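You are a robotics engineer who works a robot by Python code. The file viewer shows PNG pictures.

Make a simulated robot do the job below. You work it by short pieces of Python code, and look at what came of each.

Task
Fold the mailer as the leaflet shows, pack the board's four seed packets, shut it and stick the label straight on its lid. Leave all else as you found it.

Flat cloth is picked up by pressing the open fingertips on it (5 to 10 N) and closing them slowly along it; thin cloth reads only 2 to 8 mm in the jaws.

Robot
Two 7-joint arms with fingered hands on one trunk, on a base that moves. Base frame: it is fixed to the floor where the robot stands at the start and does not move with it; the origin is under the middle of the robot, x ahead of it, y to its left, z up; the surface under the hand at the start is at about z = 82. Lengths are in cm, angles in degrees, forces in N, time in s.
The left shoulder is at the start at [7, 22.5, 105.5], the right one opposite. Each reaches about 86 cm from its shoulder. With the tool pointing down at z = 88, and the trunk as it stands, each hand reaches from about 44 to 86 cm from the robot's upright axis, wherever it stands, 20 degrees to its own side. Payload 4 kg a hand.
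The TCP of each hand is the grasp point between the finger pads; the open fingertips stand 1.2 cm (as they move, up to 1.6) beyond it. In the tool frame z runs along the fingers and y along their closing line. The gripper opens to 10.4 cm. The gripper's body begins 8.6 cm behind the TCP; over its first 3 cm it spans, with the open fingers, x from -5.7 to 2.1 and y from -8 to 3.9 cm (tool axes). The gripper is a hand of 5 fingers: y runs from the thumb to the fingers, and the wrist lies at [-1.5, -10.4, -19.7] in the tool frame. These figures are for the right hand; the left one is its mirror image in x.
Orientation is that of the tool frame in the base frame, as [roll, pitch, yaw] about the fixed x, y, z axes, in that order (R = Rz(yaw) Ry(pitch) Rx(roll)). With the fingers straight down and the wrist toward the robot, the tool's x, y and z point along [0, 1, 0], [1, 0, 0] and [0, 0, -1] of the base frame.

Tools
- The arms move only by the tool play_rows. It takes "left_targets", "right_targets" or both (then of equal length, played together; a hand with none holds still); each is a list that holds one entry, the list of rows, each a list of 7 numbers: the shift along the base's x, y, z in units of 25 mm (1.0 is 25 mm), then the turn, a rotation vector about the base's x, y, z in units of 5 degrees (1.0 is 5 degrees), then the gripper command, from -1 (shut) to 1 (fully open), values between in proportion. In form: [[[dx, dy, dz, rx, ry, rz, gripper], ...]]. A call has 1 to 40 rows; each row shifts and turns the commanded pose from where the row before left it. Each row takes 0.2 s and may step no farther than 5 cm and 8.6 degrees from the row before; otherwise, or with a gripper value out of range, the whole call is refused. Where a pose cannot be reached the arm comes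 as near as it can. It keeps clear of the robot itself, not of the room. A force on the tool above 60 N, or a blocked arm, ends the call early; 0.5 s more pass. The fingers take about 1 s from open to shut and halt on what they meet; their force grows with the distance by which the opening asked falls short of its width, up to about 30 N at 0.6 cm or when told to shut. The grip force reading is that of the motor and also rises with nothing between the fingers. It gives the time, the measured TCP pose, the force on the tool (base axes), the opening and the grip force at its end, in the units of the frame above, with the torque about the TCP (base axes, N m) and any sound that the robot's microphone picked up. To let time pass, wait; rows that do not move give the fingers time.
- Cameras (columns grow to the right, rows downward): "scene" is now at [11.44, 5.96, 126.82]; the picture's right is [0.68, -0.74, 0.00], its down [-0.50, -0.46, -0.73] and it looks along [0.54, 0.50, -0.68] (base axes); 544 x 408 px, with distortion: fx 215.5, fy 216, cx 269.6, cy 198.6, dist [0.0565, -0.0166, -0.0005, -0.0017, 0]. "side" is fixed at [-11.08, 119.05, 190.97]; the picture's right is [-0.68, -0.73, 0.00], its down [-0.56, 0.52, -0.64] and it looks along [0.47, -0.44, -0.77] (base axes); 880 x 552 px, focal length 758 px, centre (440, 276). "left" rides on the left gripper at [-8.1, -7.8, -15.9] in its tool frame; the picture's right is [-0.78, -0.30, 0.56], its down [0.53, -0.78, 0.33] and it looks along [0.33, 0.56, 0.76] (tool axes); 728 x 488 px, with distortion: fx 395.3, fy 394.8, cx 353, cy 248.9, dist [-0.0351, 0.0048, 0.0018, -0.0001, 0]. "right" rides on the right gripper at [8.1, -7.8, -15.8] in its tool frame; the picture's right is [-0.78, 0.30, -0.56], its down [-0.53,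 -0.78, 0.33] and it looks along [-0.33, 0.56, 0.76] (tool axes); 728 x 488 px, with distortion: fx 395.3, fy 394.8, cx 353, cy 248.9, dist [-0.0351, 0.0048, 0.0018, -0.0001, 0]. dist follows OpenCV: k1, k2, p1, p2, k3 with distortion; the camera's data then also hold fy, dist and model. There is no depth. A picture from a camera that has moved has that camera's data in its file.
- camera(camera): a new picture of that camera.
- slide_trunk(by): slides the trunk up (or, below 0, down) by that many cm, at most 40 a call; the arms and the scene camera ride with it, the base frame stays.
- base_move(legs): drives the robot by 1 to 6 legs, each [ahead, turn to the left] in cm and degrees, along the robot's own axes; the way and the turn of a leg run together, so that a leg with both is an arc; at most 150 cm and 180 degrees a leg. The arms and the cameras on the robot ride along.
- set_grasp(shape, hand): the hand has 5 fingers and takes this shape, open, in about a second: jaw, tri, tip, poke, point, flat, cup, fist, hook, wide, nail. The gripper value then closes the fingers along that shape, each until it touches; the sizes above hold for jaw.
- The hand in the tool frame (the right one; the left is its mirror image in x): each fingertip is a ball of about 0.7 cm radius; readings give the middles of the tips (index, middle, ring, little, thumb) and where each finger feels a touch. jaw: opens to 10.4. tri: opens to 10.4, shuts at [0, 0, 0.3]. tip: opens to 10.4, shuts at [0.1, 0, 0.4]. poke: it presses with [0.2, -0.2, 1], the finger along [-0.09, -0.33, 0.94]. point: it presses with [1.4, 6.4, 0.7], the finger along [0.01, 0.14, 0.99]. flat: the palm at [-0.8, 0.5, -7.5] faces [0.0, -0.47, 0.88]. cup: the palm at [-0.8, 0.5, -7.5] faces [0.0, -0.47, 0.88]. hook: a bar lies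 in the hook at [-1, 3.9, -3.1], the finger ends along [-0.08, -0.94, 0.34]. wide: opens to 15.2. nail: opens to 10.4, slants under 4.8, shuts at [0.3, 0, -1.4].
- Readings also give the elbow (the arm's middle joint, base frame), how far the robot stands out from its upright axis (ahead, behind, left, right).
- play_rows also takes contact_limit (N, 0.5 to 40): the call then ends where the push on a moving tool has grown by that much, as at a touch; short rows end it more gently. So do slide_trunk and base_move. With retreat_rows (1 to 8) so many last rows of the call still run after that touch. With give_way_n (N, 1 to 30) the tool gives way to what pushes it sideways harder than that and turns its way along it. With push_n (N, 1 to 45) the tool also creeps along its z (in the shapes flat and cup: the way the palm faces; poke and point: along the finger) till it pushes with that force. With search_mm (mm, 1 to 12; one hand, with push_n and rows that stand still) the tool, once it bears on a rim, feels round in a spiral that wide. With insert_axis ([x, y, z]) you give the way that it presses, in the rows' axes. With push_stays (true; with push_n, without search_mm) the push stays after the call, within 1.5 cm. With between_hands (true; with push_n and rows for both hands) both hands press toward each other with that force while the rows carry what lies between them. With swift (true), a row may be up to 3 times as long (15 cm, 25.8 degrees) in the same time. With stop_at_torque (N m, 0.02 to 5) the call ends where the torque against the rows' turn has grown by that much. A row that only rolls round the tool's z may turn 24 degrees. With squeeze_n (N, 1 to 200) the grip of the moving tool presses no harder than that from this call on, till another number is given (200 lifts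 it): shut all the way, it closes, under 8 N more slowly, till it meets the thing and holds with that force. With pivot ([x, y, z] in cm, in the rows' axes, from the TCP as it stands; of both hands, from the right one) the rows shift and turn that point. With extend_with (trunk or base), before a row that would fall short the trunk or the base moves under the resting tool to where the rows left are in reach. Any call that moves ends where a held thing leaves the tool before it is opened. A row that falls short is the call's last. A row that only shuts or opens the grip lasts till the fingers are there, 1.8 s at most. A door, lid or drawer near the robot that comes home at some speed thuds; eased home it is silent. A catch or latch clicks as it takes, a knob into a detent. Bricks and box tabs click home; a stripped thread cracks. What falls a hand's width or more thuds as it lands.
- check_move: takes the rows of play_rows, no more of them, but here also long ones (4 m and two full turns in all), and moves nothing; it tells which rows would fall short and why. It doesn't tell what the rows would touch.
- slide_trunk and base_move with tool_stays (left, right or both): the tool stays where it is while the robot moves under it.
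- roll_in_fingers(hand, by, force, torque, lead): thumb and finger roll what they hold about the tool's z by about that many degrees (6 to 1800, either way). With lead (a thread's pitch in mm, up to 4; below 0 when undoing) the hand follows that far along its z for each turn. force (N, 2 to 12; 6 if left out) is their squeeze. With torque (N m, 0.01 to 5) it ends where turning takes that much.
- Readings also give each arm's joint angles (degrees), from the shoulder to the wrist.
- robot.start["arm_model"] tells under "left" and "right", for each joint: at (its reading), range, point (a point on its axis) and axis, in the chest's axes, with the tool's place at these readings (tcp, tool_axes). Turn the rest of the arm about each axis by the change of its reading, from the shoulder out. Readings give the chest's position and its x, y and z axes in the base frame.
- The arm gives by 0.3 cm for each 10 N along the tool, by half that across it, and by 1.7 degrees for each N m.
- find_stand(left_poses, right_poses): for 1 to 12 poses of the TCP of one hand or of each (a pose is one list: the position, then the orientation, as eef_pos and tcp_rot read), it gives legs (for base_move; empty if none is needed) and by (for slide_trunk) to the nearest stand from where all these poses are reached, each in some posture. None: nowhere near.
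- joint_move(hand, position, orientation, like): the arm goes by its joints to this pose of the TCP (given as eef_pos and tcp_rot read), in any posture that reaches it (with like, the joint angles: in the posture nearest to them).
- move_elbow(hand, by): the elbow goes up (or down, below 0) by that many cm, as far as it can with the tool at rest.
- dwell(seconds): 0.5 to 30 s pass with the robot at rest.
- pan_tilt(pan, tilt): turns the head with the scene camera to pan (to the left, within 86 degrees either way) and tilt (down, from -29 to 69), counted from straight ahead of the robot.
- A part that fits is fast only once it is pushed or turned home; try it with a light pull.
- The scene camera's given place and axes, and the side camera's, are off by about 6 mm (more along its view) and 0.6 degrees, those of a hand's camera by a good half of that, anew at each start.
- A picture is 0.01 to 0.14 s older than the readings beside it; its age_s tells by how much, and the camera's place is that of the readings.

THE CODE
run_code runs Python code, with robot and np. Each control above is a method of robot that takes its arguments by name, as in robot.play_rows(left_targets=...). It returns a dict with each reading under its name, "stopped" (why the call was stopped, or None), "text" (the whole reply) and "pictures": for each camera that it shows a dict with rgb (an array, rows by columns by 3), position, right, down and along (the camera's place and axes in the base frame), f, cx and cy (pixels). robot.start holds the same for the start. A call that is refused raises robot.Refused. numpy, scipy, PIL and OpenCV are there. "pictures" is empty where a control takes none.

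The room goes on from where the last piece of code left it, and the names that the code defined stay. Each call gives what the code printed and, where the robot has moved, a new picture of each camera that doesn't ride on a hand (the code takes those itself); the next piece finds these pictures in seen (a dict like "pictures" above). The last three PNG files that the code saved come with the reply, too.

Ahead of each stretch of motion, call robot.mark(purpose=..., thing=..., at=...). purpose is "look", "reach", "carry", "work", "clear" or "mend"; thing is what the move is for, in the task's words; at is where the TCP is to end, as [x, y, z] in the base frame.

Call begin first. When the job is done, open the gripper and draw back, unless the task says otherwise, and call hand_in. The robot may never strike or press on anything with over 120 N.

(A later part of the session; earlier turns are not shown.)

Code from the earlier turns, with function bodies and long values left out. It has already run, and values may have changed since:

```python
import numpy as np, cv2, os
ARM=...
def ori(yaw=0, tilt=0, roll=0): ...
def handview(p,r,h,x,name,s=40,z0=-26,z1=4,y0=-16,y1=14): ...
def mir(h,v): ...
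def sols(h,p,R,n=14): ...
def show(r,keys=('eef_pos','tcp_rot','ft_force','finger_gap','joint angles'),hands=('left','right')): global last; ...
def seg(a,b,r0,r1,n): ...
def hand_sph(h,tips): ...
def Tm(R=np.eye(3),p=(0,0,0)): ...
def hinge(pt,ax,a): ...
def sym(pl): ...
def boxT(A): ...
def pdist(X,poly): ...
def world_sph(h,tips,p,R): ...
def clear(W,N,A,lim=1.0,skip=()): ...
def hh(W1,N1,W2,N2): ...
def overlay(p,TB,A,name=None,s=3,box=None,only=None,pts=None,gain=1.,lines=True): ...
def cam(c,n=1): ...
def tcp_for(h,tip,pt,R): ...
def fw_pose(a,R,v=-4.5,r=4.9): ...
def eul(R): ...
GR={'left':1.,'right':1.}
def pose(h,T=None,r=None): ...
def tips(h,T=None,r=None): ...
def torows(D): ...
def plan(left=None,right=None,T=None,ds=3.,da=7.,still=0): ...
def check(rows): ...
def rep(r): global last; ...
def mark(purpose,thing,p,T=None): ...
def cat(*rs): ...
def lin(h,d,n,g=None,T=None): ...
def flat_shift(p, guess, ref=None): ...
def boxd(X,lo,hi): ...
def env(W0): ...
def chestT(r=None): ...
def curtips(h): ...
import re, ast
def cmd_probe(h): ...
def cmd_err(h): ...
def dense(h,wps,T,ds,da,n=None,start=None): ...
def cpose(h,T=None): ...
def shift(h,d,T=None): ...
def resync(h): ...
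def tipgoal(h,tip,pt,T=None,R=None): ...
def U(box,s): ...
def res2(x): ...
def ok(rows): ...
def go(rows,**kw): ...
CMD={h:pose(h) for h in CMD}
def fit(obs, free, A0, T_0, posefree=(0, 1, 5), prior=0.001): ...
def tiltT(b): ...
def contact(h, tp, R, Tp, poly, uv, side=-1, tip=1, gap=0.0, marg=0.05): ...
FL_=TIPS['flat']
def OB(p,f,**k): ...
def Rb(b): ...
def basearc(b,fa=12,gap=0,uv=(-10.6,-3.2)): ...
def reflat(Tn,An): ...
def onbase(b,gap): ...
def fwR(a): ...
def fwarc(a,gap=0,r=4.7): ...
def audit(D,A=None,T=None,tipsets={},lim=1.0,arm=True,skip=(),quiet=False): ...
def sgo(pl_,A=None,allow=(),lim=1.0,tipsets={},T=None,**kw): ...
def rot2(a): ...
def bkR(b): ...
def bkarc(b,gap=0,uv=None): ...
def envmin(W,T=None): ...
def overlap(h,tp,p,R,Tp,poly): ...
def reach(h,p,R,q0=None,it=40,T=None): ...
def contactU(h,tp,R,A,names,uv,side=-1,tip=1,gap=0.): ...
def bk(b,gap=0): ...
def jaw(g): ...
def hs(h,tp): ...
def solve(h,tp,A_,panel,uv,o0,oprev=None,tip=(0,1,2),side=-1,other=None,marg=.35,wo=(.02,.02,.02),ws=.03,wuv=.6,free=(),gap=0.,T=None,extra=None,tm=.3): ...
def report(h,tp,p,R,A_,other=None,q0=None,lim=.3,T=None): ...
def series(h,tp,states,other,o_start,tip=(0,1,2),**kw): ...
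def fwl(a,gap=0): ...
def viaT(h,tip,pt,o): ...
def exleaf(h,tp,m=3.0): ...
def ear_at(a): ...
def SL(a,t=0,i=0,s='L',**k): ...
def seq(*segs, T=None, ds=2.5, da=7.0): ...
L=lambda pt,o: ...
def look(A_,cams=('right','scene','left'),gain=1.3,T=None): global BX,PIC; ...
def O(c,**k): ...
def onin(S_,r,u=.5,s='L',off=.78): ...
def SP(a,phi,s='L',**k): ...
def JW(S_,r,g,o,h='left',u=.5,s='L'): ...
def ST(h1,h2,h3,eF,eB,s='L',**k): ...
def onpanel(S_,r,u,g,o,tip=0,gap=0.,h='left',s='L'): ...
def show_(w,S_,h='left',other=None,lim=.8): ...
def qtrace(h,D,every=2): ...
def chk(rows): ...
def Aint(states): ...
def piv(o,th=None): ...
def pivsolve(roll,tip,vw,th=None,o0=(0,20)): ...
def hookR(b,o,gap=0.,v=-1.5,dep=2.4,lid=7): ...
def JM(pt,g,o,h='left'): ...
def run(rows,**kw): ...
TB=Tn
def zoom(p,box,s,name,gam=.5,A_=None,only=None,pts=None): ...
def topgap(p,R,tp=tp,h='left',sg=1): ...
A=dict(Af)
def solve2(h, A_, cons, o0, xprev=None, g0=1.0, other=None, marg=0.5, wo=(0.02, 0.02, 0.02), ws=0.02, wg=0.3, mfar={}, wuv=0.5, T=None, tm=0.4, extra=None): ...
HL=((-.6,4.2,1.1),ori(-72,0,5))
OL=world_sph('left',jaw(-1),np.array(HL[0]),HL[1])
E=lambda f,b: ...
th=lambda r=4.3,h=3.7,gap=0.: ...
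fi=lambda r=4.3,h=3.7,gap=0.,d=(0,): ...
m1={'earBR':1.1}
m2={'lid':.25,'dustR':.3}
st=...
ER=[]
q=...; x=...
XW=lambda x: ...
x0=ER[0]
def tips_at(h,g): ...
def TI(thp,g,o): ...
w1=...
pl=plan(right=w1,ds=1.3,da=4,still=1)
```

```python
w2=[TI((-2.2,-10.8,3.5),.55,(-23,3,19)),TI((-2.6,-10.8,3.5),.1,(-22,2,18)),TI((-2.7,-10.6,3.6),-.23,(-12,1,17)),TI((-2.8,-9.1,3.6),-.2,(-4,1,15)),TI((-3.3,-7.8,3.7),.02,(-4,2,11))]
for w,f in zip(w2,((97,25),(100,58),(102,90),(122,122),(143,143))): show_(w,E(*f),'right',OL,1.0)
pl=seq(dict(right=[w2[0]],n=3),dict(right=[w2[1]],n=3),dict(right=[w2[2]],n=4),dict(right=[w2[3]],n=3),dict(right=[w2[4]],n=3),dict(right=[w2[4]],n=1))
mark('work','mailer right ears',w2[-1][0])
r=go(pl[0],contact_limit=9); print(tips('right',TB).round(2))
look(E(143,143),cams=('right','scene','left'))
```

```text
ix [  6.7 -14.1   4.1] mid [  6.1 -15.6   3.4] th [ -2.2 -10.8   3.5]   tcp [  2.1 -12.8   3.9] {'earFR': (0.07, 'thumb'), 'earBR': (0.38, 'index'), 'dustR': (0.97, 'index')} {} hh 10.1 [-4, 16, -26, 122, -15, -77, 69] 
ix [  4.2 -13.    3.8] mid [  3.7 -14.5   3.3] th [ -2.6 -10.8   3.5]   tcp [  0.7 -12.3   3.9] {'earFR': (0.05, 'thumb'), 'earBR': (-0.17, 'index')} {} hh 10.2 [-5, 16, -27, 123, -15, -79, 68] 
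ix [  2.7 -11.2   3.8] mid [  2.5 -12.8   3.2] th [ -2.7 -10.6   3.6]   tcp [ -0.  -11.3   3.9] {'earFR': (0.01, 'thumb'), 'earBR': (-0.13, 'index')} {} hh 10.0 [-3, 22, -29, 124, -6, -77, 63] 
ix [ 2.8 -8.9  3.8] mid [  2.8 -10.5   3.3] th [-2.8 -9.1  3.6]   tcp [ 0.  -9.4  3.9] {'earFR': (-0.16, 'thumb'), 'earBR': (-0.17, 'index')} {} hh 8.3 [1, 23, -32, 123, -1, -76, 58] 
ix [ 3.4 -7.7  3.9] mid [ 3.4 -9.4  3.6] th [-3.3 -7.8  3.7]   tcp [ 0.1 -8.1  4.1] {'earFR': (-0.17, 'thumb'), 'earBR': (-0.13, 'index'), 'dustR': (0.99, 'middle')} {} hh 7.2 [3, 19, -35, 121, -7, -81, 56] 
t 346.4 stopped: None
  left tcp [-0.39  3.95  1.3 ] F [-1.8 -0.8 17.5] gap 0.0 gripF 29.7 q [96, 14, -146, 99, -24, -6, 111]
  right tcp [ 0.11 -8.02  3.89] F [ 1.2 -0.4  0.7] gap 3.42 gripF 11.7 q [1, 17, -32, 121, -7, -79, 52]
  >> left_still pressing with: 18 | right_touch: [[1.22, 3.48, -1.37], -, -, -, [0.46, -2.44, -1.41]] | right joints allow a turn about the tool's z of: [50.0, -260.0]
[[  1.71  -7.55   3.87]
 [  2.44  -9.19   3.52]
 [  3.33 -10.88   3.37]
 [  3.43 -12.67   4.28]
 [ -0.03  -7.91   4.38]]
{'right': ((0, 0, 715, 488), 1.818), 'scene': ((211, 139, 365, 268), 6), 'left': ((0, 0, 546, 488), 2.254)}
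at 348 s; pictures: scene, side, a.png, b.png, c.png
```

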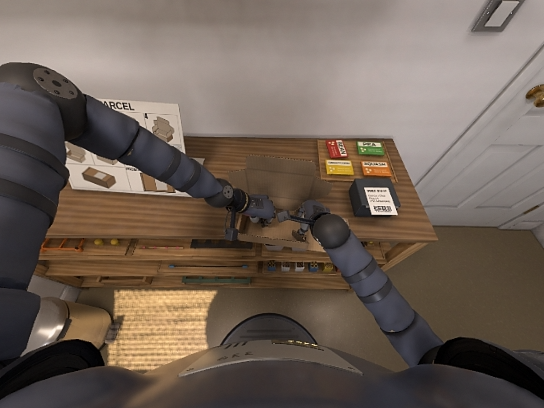

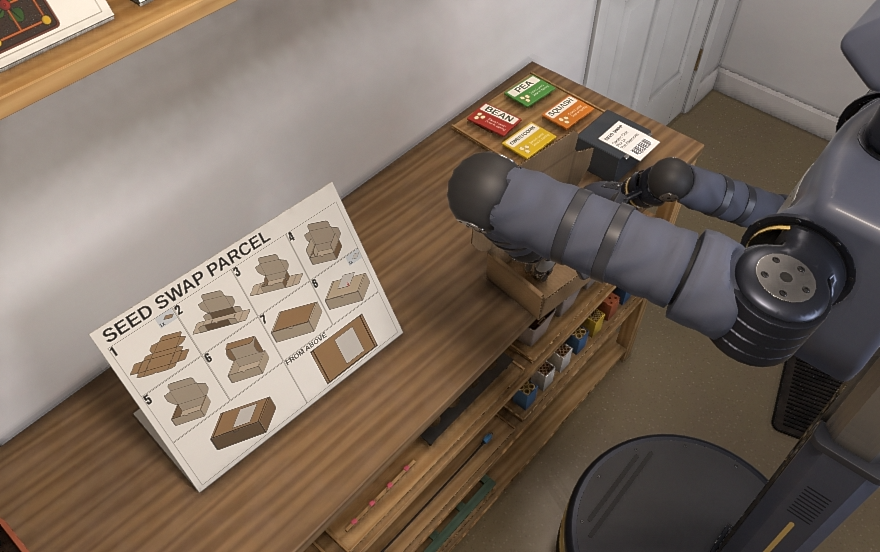

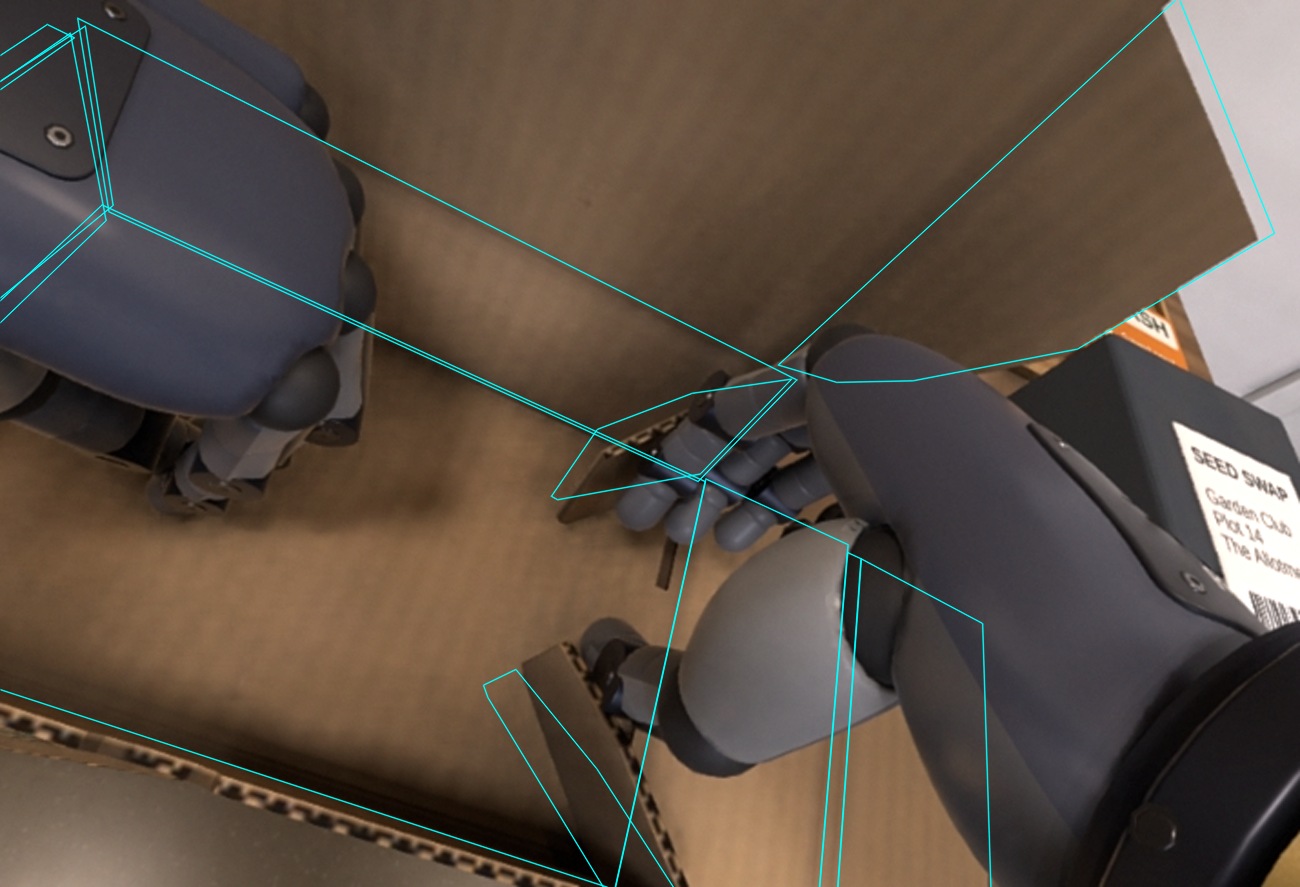

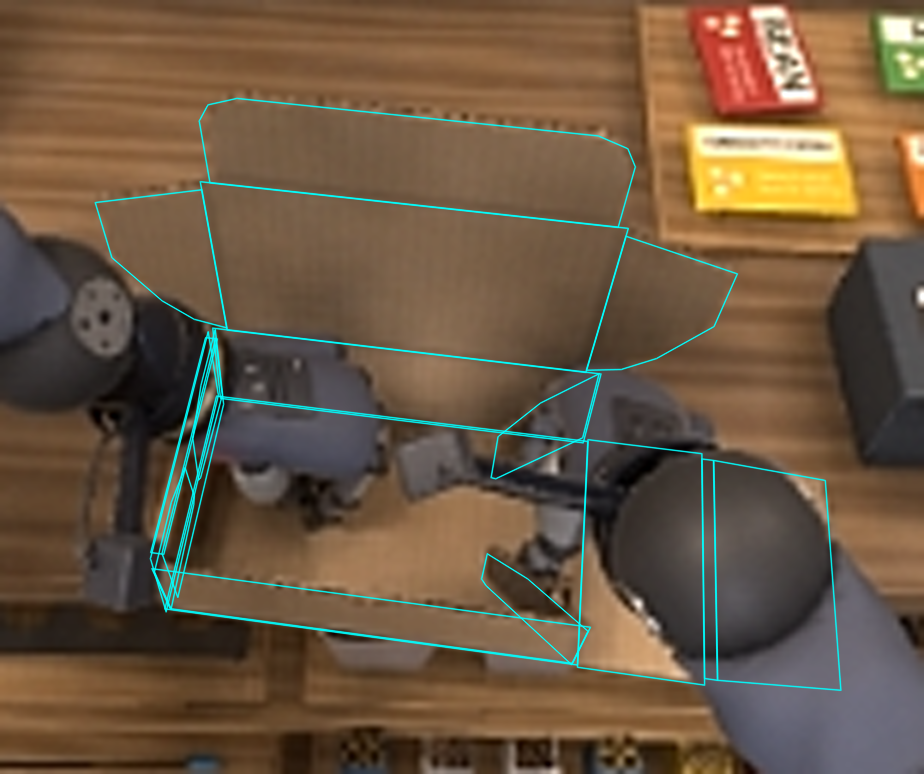

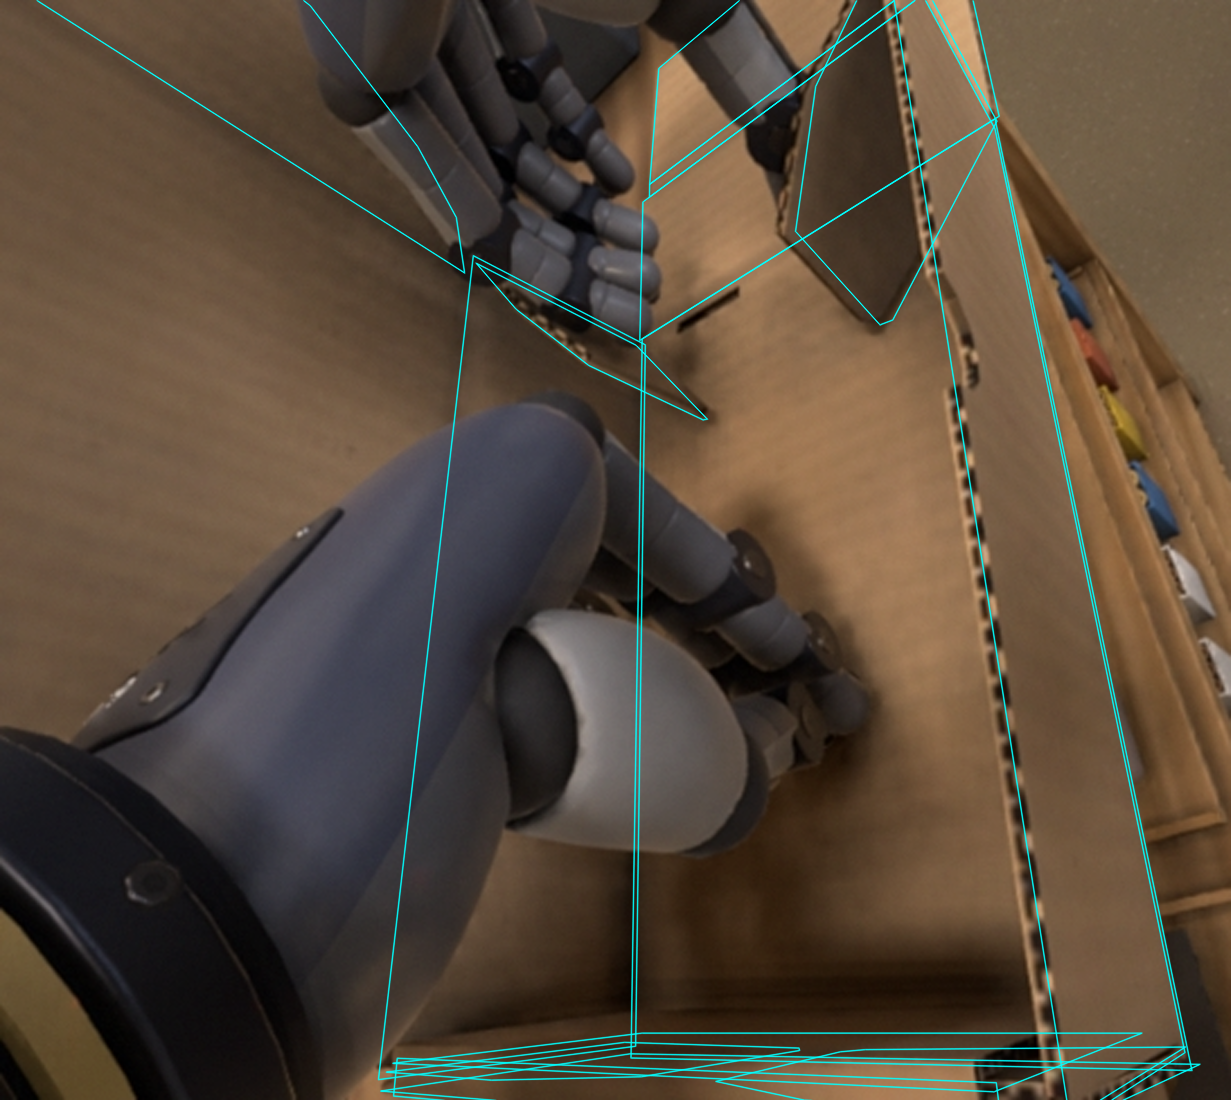

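```python
w3=[((0.1,-7.9,3.1),ori(-4,2,10),.1),((0.1,-7.2,2.9),ori(-5,3,8),.72)]
pl=seq(dict(right=[w3[0]],n=2),dict(right=[w3[1]],n=4),dict(right=[w3[1]],n=2))
print(audit(pl[1],E(160,160),tipsets={'right':jaw}))
mark('work','mailer right ears',w3[-1][0])
r=go(pl[0],contact_limit=9); print(tips('right',TB).round(2))
look(E(160,160),cams=('right','scene','left'))
```

```text
rows 8 {'right earFR': (-0.7, 'thumb', 6), 'right earBR': (-0.47, 'index', 6), 'right dustR': (0.46, 'middle', 6), 'right back': (0.29, 'middle', 6), 'right lid': (0.38, 'middle', 6), 'right front': (0.64, 'thumb', 6)}
([], {'right earFR': (-0.7, 'thumb', 6), 'right earBR': (-0.47, 'index', 6), 'right dustR': (0.46, 'middle', 6), 'right back': (0.29, 'middle', 6), 'right lid': (0.38, 'middle', 6), 'right front': (0.64, 'thumb', 6)})
t 349.8 stopped: None
  left tcp [-0.39  3.95  1.3 ] F [-0.9 -0.8 17.1] gap 0.0 gripF 30.0 q [96, 14, -146, 99, -24, -6, 111]
  right tcp [-0.01 -7.24  2.69] F [-0.9 -1.2  0.2] gap 8.5 gripF 8.6 q [1, 14, -35, 118, -13, -80, 54]
  >> left_mean force: [-0.73, -0.65, 16.73] | left_still pressing with: 18 | right_mean force: [-0.36, -1.25, 0.5] | right_touch: [-, [-0.75, 6.23, -0.91], -, -, [0.55, -4.35, -1.5]] | right joints allow a turn about the tool's z of: [50.0, -270.0]
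[[  4.18  -6.94   2.28]
 [  4.39  -8.74   2.28]
 [  4.86 -10.34   2.49]
 [  4.79 -12.22   3.85]
 [ -2.89  -6.83   1.96]]
{'right': ((0, 0, 728, 488), 1.786), 'scene': ((211, 139, 365, 268), 6), 'left': ((0, 0, 546, 488), 2.254)}
at 351 s; pictures: scene, side, a.png, b.png, c.png
```

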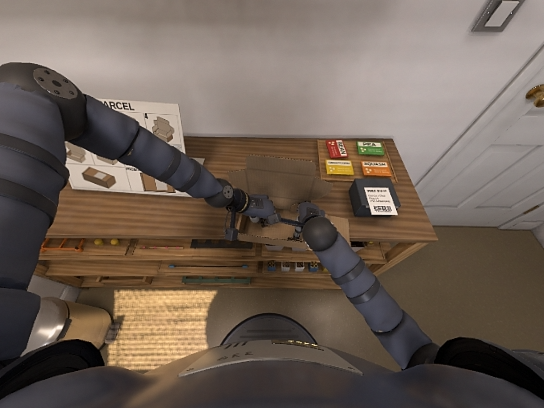

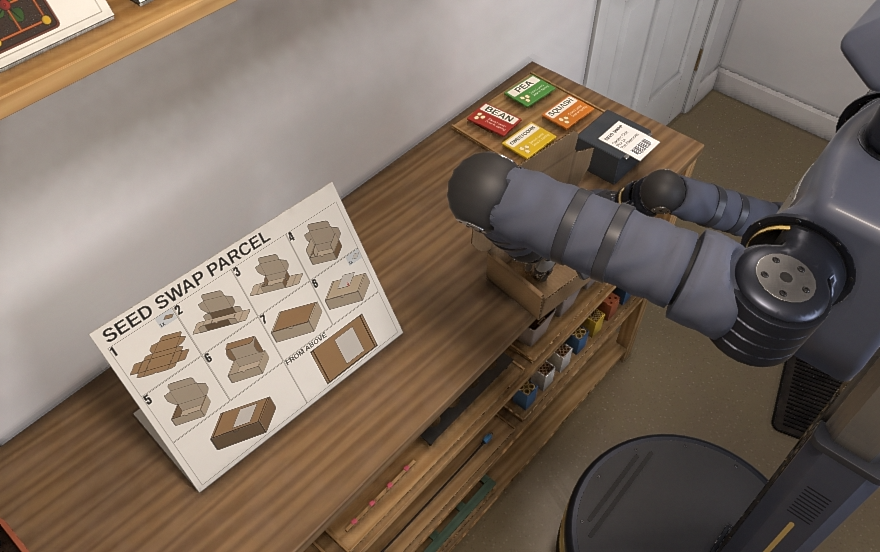

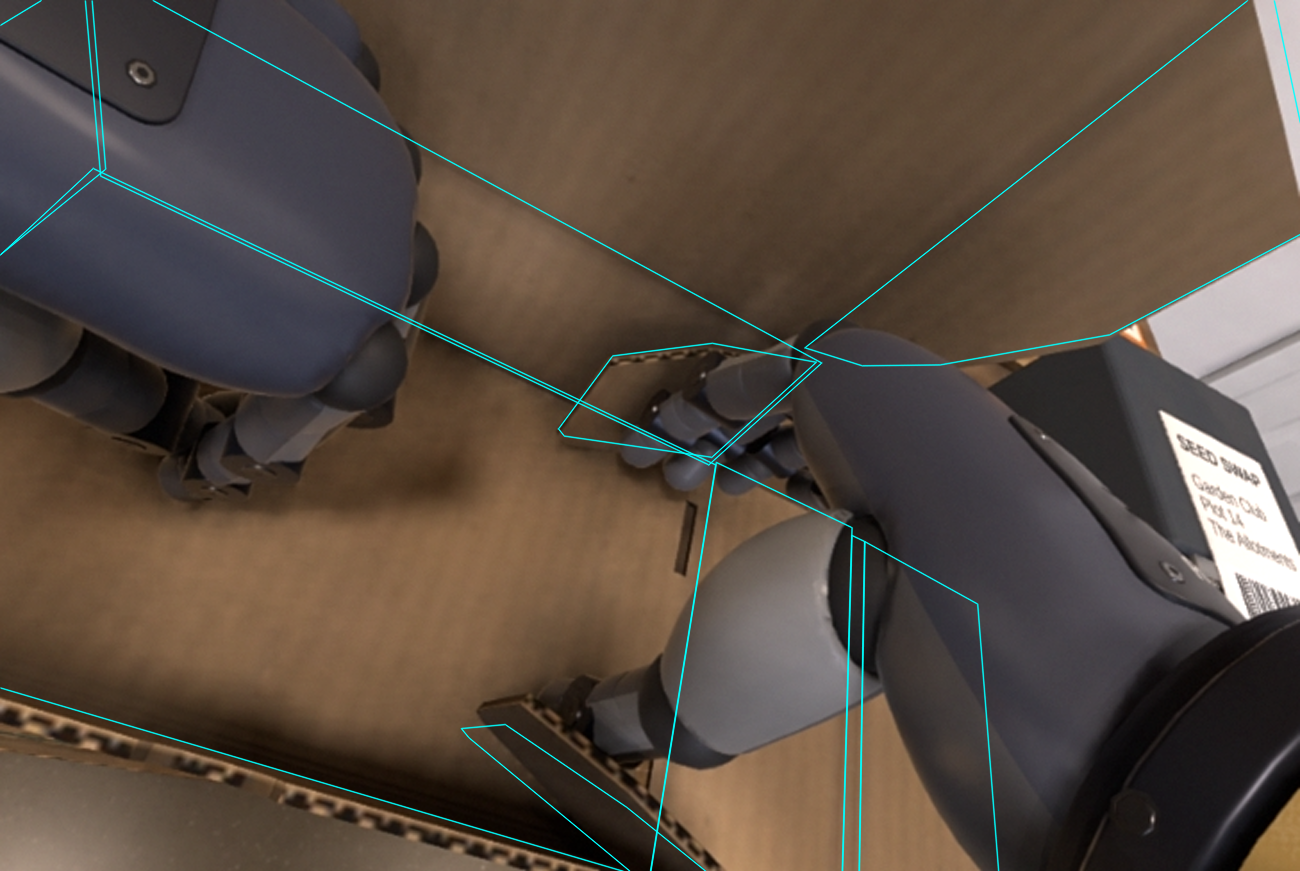

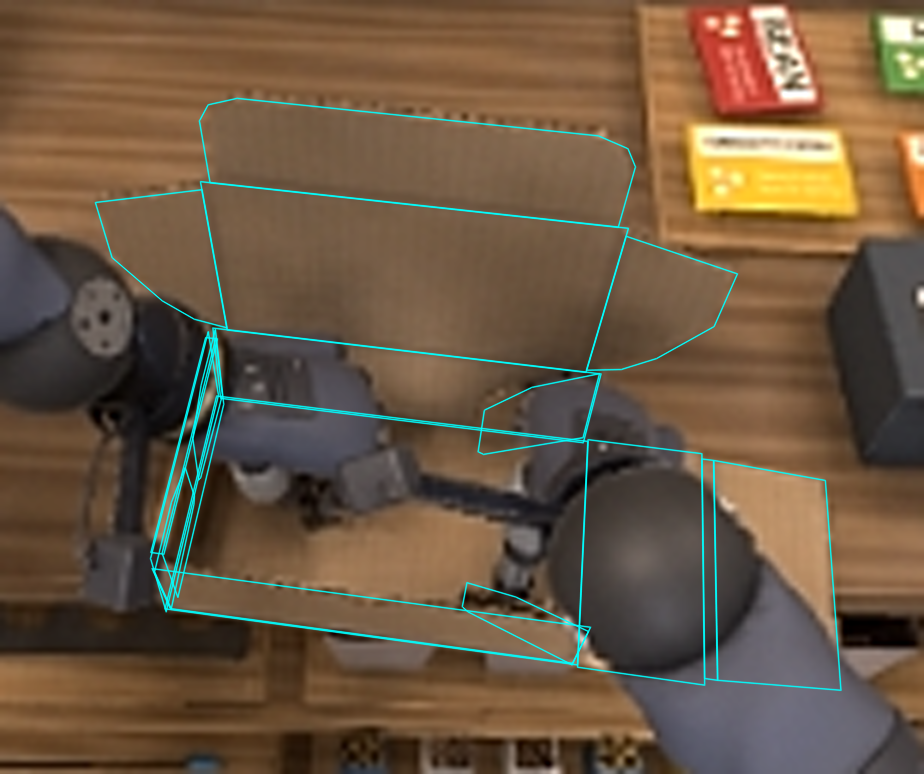

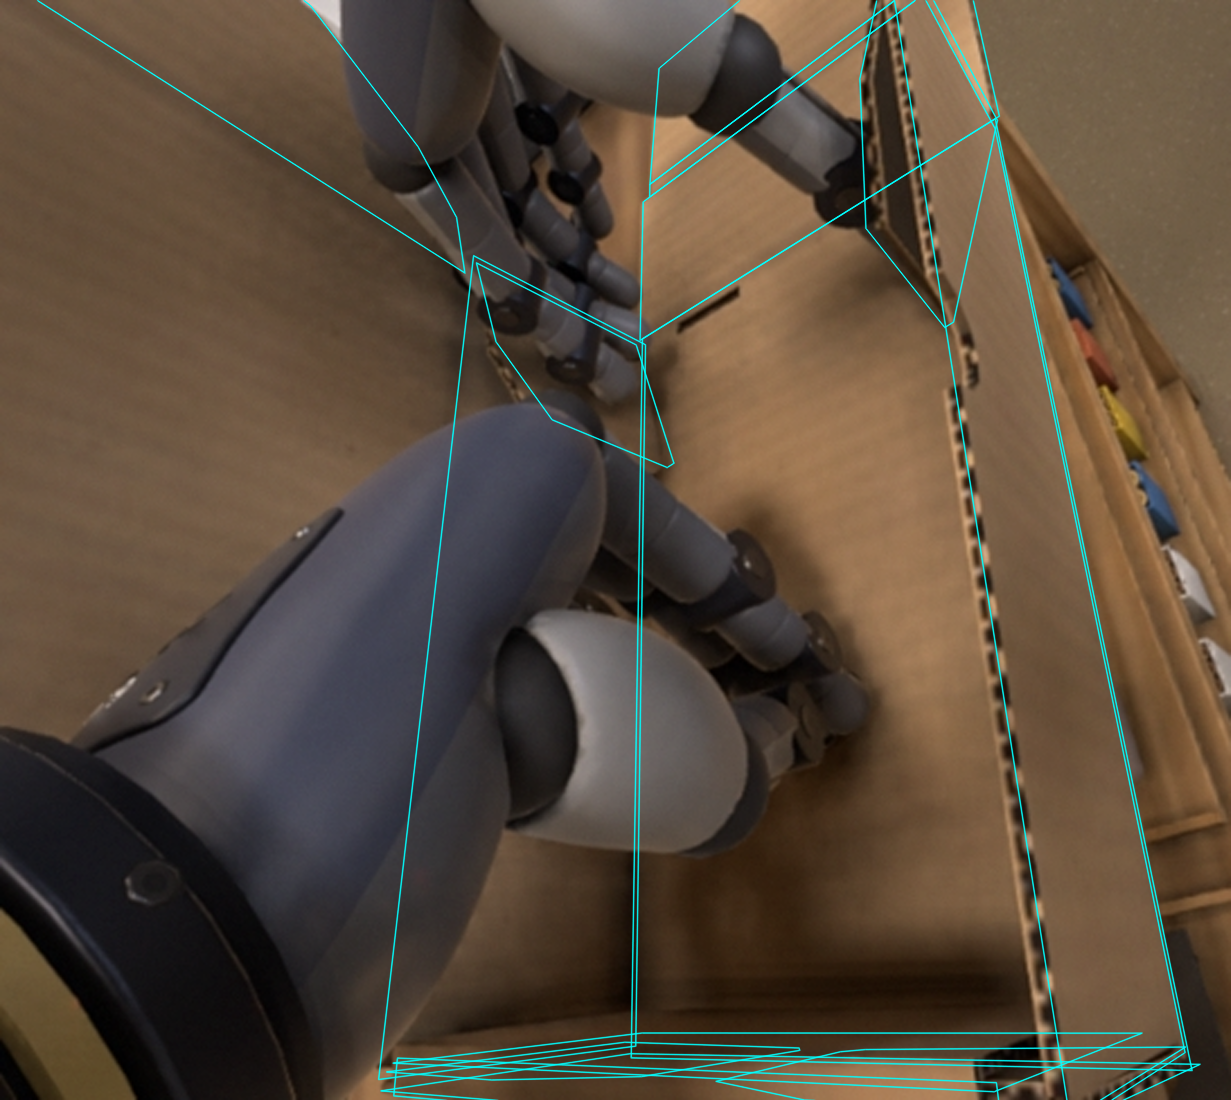

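```python
A=dict(A,earFR=78,earBR=78)
OL=world_sph('left',curtips('left'),*pose('left',TB))
eR=lambda a:float(np.interp(a,[30,60,90],[78,86,90]))
SR=lambda a,t=0,i=0:dict(A,sideR=a,topR=t,innerR=i,earFR=eR(a),earBR=eR(a))
st=[(SR(a),'sideR',(-5.0,-15.9),o) for a,o in((0,(15,36,0)),(20,(18,34,5)),(42,(24,28,10)),(65,(34,18,12)),(86,(45,8,12)))]
WF=series('right',FL_,st,OL,(15,36,0))
for p,R in WF: print((FL_@R.T+p).round(1).tolist())
```

```text
{'sideR': 0} ori [14. 45.  7.] cost 0.09   tcp [-11.5 -15.3  -9.4] {'sideR': (-0.11, 'middle')} {} hh 15.5 [-17, 36, -58, 91, -102, -58, 136] 
{'sideR': 20} ori [15. 42. 13.] cost 0.05   tcp [-10.9 -16.3  -6.9] {'sideR': (-0.06, 'index')} {} hh 16.0 [-13, 44, -64, 100, -92, -58, 138] 
{'sideR': 42} ori [18. 38. 12.] cost 0.04   tcp [-11.  -16.5  -4.5] {'sideR': (-0.05, 'index')} {} hh 15.0 [-12, 50, -64, 109, -85, -53, 131] 
{'sideR': 65} ori [23. 32. 12.] cost 0.09   tcp [-11.5 -16.   -2.4] {'sideR': (-0.05, 'index')} {} hh 13.4 [-13, 56, -60, 117, -75, -44, 122] 
{'sideR': 86} ori [30. 24. 12.] cost 0.15   tcp [-11.7 -15.6  -0.8] {'sideR': (-0.05, 'index')} {} hh 11.7 [-12, 60, -56, 124, -56, -33, 106] 
[[-6.4, -13.9, -1.4], [-4.9, -15.8, -0.8], [-5.3, -18.2, -1.3], [-7.1, -20.8, -2.6], [-11.4, -12.1, -1.5]]
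[[-5.3, -15.5, 0.8], [-3.7, -17.4, 1.1], [-4.0, -19.7, 0.4], [-6.0, -22.3, -0.9], [-10.3, -13.8, 1.2]]
[[-5.0, -15.1, 2.8], [-3.3, -16.8, 3.0], [-3.5, -19.2, 2.4], [-5.4, -21.9, 1.2], [-10.1, -13.7, 3.4]]
[[-5.0, -13.6, 4.2], [-3.1, -15.2, 4.4], [-3.1, -17.6, 3.9], [-4.7, -20.5, 3.0], [-10.1, -12.8, 5.3]]
[[-5.0, -11.9, 5.0], [-2.9, -13.2, 4.9], [-2.6, -15.5, 4.6], [-3.9, -18.7, 4.0], [-10.1, -11.7, 6.6]]
at 351 s; pictures: none, as the robot has not moved
```

```python
p0,R0=WF[0]; pre=p0+np.array((-4.2,-1.0,-.7))
pl=seq(dict(right=[((0,-8.4,3.3),ori(-4,2,11),-.1)],n=3),dict(right=[((0,-11.2,3.8),ori(-4,3,14),-.3),((-.8,-14.2,4.4),ori(-3,6,15),-.3)],n=4),
       dict(right=[((-5,-16.8,5.2),ori(2,16,12),-.3),((-11.5,-17,3.5),ori(8,28,10),-.1),((-15.2,-16.6,-3),ori(12,39,8),.4),(pre,R0,.9)],ds=3))
print(qtrace('right',pl[1])); bad,w=audit(pl[1],dict(A,earFR=90,earBR=90),tipsets={'right':jaw}); print(chk(pl[0]))
report('right',FL_,pre,R0,A,OL,lim=3)
```

```text
[[2, -36, -14, -81, 54], [1, -34, -10, -80, 54], [-1, -31, -6, -76, 55], [-5, -28, -3, -71, 57], [-16, -26, -11, -62, 60], [-34, -24, -36, -45, 69], [-49, -17, -76, -21, 92], [-42, -30, -113, -37, 132], [-30, -45, -117, -53, 143]]
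rows 16 {'right front': (0.64, 'thumb', 0), 'right back': (0.29, 'middle', 0), 'right lid': (0.38, 'middle', 0), 'right earBR': (-0.8, 'middle', 3), 'right dustR': (0.46, 'middle', 0), 'right earFR': (-0.53, 'thumb', 4)}
every row is in reach
   tcp [-15.7 -16.3 -10.1] {'sideR': (1.95, 'middle'), 'topR': (2.28, 'middle'), 'innerR': (2.43, 'middle')} {} hh 18.4 [-19, 37, -62, 90, -104, -64, 139]
at 351 s; pictures: scene, side
```

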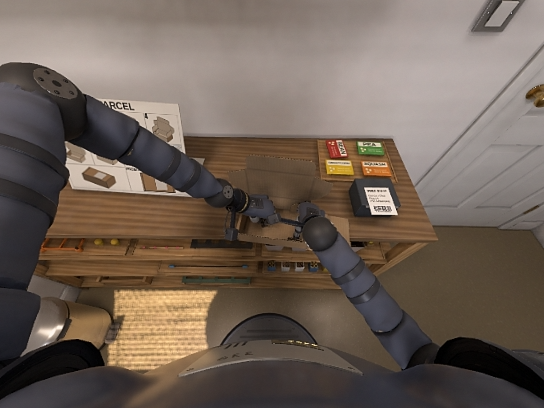

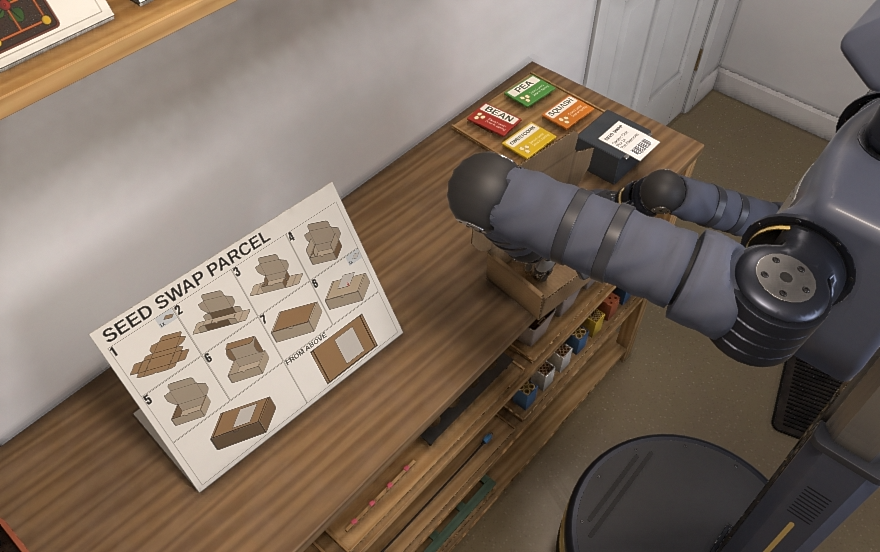

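```python
pl=seq(dict(right=[((0,-8.4,3.3),ori(-4,2,11),-.1)],n=3),dict(right=[((0,-11.2,3.8),ori(-4,3,14),-.3),((-.8,-14.2,4.4),ori(-3,6,15),-.3)],n=4),
       dict(right=[((-5,-16.8,5.2),ori(2,16,12),-.3),((-11.5,-17,3.5),ori(6,28,10),-.1),((-15.2,-16.6,-3),ori(11,39,8),.4),(pre,R0,.9)],ds=2.4))
mark('reach','mailer right side flap',pre)
r=go(pl[0])
r=robot.set_grasp(shape='flat',hand='right'); rep(r); GR['right']=1; print(tips('right',TB).round(2), cmd_err('right'))
look(A,cams=('right','scene','left'))
```

```text
t 355.0 stopped: None
  left tcp [-0.37  3.92  1.29] F [-0.8 -1.  18. ] gap 0.0 gripF 30.4 q [96, 14, -146, 99, -24, -6, 111]
  right tcp [-15.67 -16.41 -10.33] F [0.2 0.5 0. ] gap 9.3 gripF 0.0 q [-34, 25, -35, 89, -128, -47, 150]
  >> left_still pressing with: 18 | right joints allow a turn about the tool's z of: [80.0, -270.0]
t 355.9 stopped: None
  left tcp [-0.37  3.91  1.29] F [-0.2 -0.4 18.6] gap 0.0 gripF 29.8 q [96, 14, -146, 99, -24, -6, 111]
  right tcp [-15.67 -16.42 -10.32] F [ 0.2 -0.3  0.3] gap 0.0 gripF 0.2 q [-34, 25, -35, 89, -128, -46, 150]
  >> left_still pressing with: 18
[[-10.57 -15.05  -2.66]
 [ -9.09 -16.74  -2.47]
 [ -9.53 -19.14  -2.73]
 [-11.21 -21.72  -3.6 ]
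 [-16.14 -12.47  -2.92]] [ 0.09 -0.06 -0.28]
{'right': ((55, 0, 544, 214), 2.658), 'scene': ((211, 139, 365, 268), 6), 'left': ((0, 0, 547, 488), 2.254)}
at 356 s; pictures: scene, side, a.png, b.png, c.png
```

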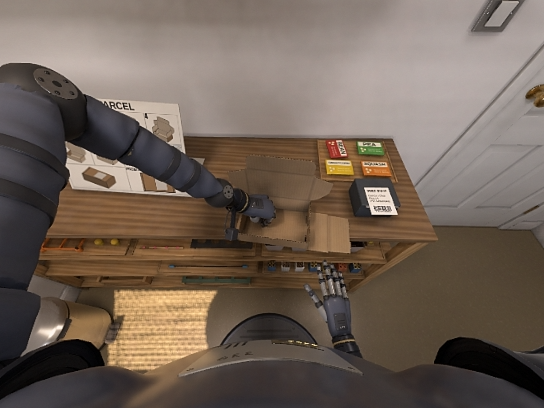

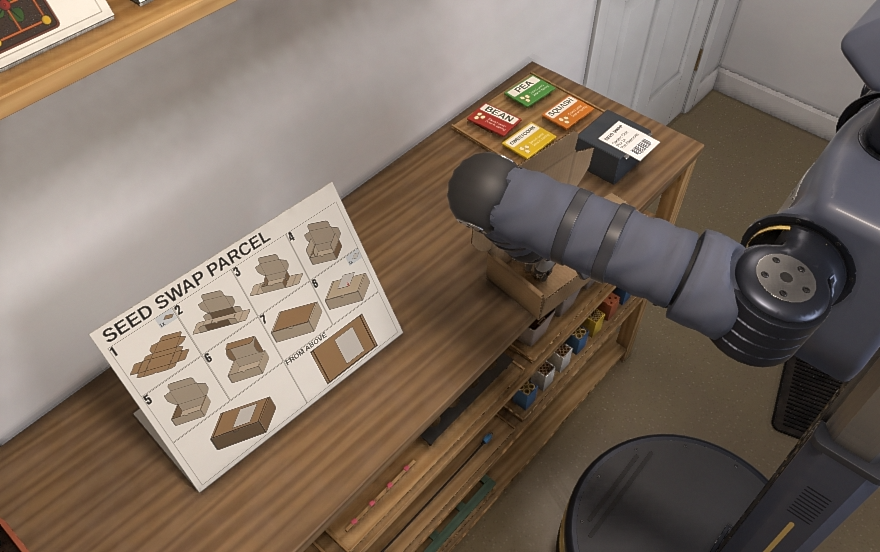

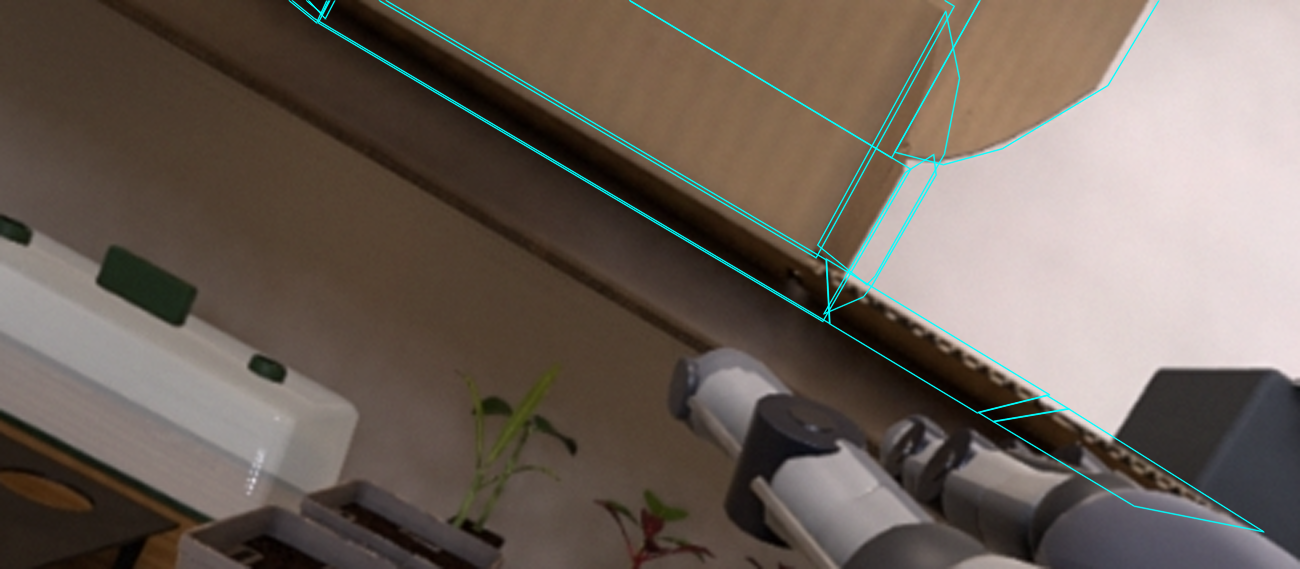

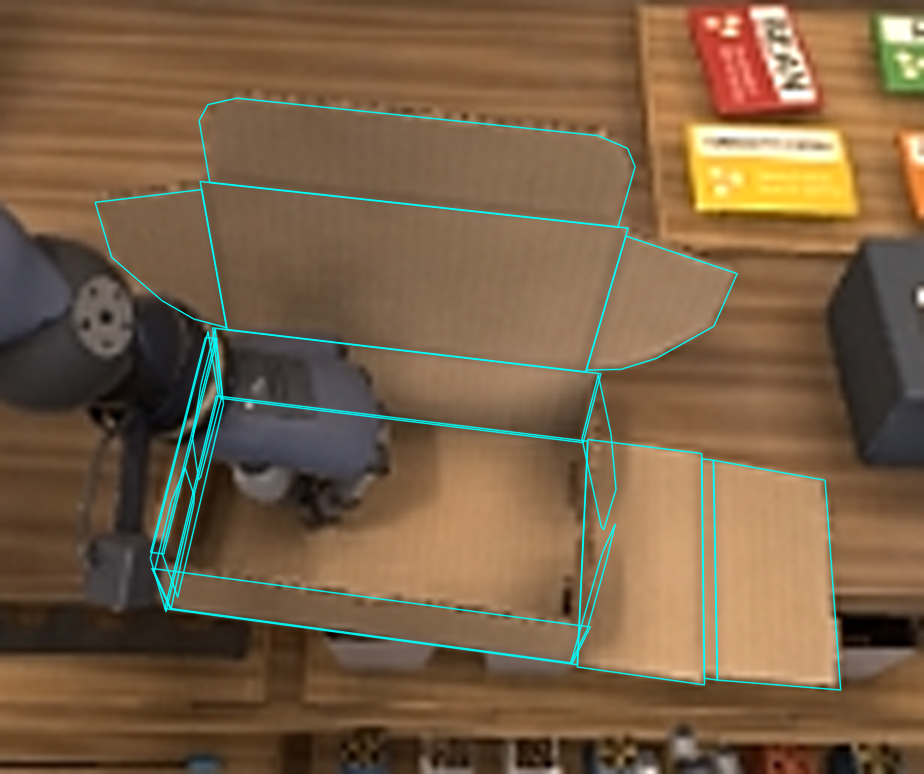

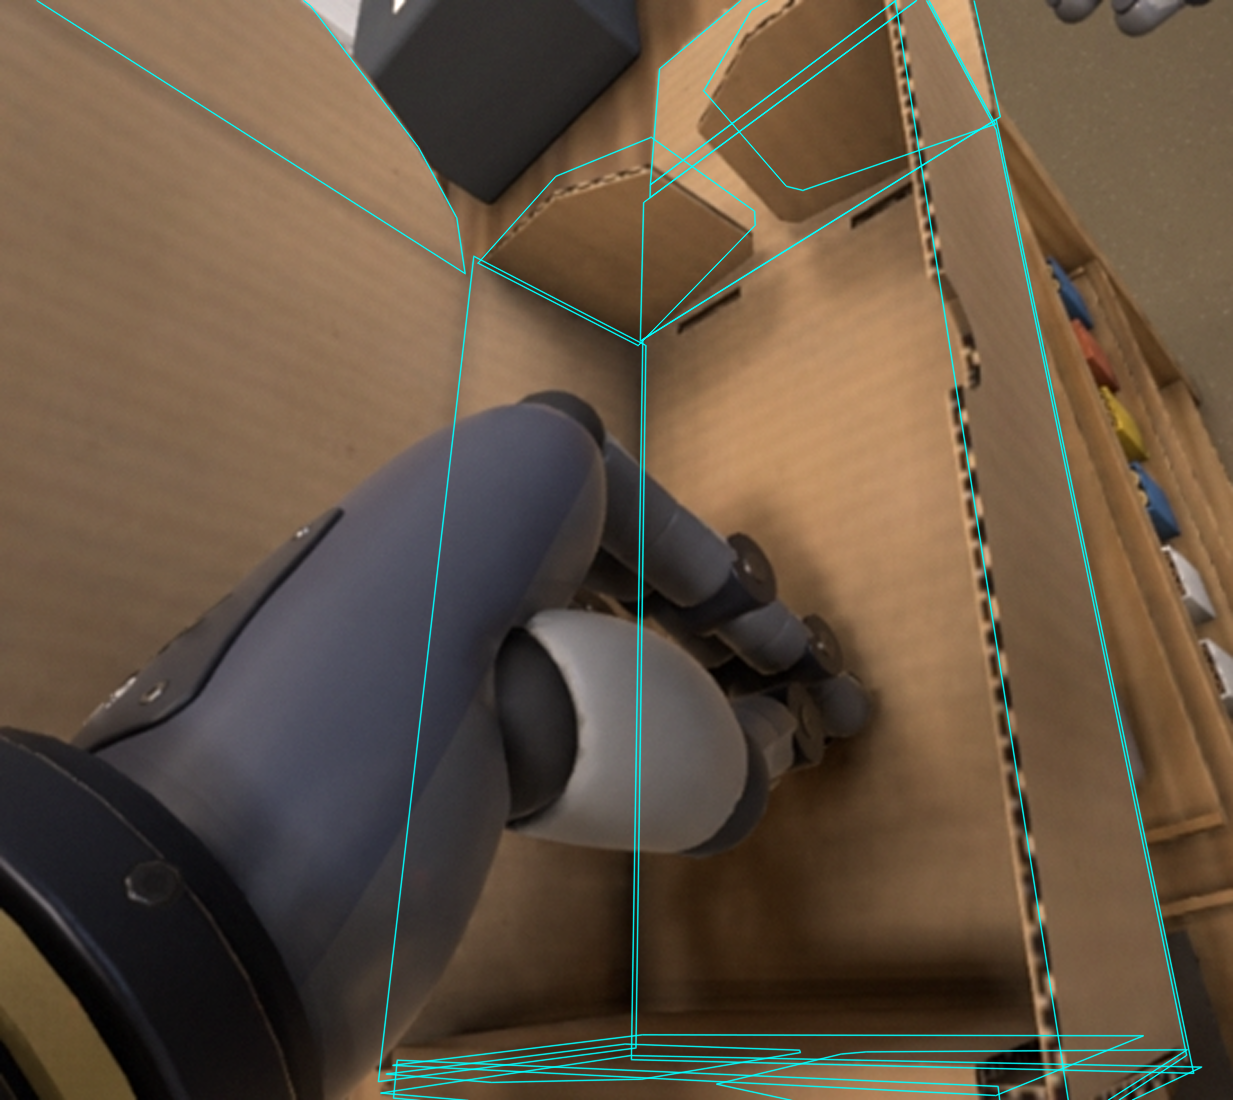

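```python
resync('right'); A=dict(A,earFR=86,earBR=86); eR=lambda a:float(np.interp(a,[50,90],[86,90]))
st=[(SR(a),'sideR',(u,-15.9),o) for a,u,o in((0,-4.9,(15,40,3)),(20,-4.6,(18,36,7)),(42,-4.4,(24,30,10)),(65,-4.3,(32,22,12)),(89,-4.3,(42,12,12)))]
WF=series('right',FL_,st,OL,(15,42,5))
wp=[(WF[0][0]+(0,0,-.5),WF[0][1])]+WF
pl=plan(right=wp,ds=1.5,da=4.5,still=1); print(qtrace('right',pl[1],3))
mark('work','mailer right side wall',WF[-1][0])
r=go(pl[0],contact_limit=11); print(tips('right',TB).round(2))
look(SR(85),cams=('right','scene','left'))
```

```text
{'sideR': 0} ori [15. 45.  7.] cost 0.02   tcp [-11.2 -15.3  -9.5] {'sideR': (-0.09, 'middle')} {} hh 15.4 [-15, 36, -60, 90, -102, -59, 137] 
{'sideR': 20} ori [15. 42. 13.] cost 0.04   tcp [-10.4 -16.3  -6.9] {'sideR': (-0.06, 'index')} {'table': 1.3} hh 15.9 [-11, 44, -65, 99, -92, -58, 139] 
{'sideR': 42} ori [18. 38. 12.] cost 0.03   tcp [-10.3 -16.5  -4.6] {'sideR': (-0.05, 'index')} {} hh 14.9 [-11, 50, -64, 108, -86, -53, 132] 
{'sideR': 65} ori [22. 33. 12.] cost 0.07   tcp [-10.6 -15.8  -2.6] {'sideR': (-0.05, 'index')} {} hh 13.2 [-12, 54, -61, 115, -77, -45, 124] 
{'sideR': 89} ori [28. 27. 12.] cost 0.12   tcp [-10.9 -15.   -1. ] {'sideR': (-0.04, 'index')} {} hh 11.3 [-12, 58, -56, 122, -61, -34, 109] 
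[[-33, -39, -124, -49, 147], [-23, -47, -112, -51, 141], [-22, -49, -98, -47, 137], [-21, -48, -78, -37, 120]]
t 362.2 stopped: None
  left tcp [-0.49  3.82  1.39] F [-0.5 -0.2 18.6] gap 0.0 gripF 30.2 q [96, 14, -146, 99, -24, -6, 111]
  right tcp [-10.98 -15.06  -0.93] F [ 0.6 -2.5  0.6] gap 0.0 gripF 0.1 q [-42, 10, 0, 122, -124, 25, 138]
  >> left_still pressing with: 18 | right_touch: [[1.59, 10.14, -2.29], -, -, -, -] | right joints allow a turn about the tool's z of: [10.0, -280.0]
[[ -4.32 -11.65   5.51]
 [ -2.09 -13.03   5.19]
 [ -2.14 -15.35   4.66]
 [ -3.37 -18.52   3.95]
 [ -9.47 -11.39   6.52]]
{'right': ((84, 0, 605, 244), 2.495), 'scene': ((211, 139, 348, 264), 6), 'left': ((0, 0, 544, 488), 2.254)}
at 362 s; pictures: scene, side, a.png, b.png, c.png
```

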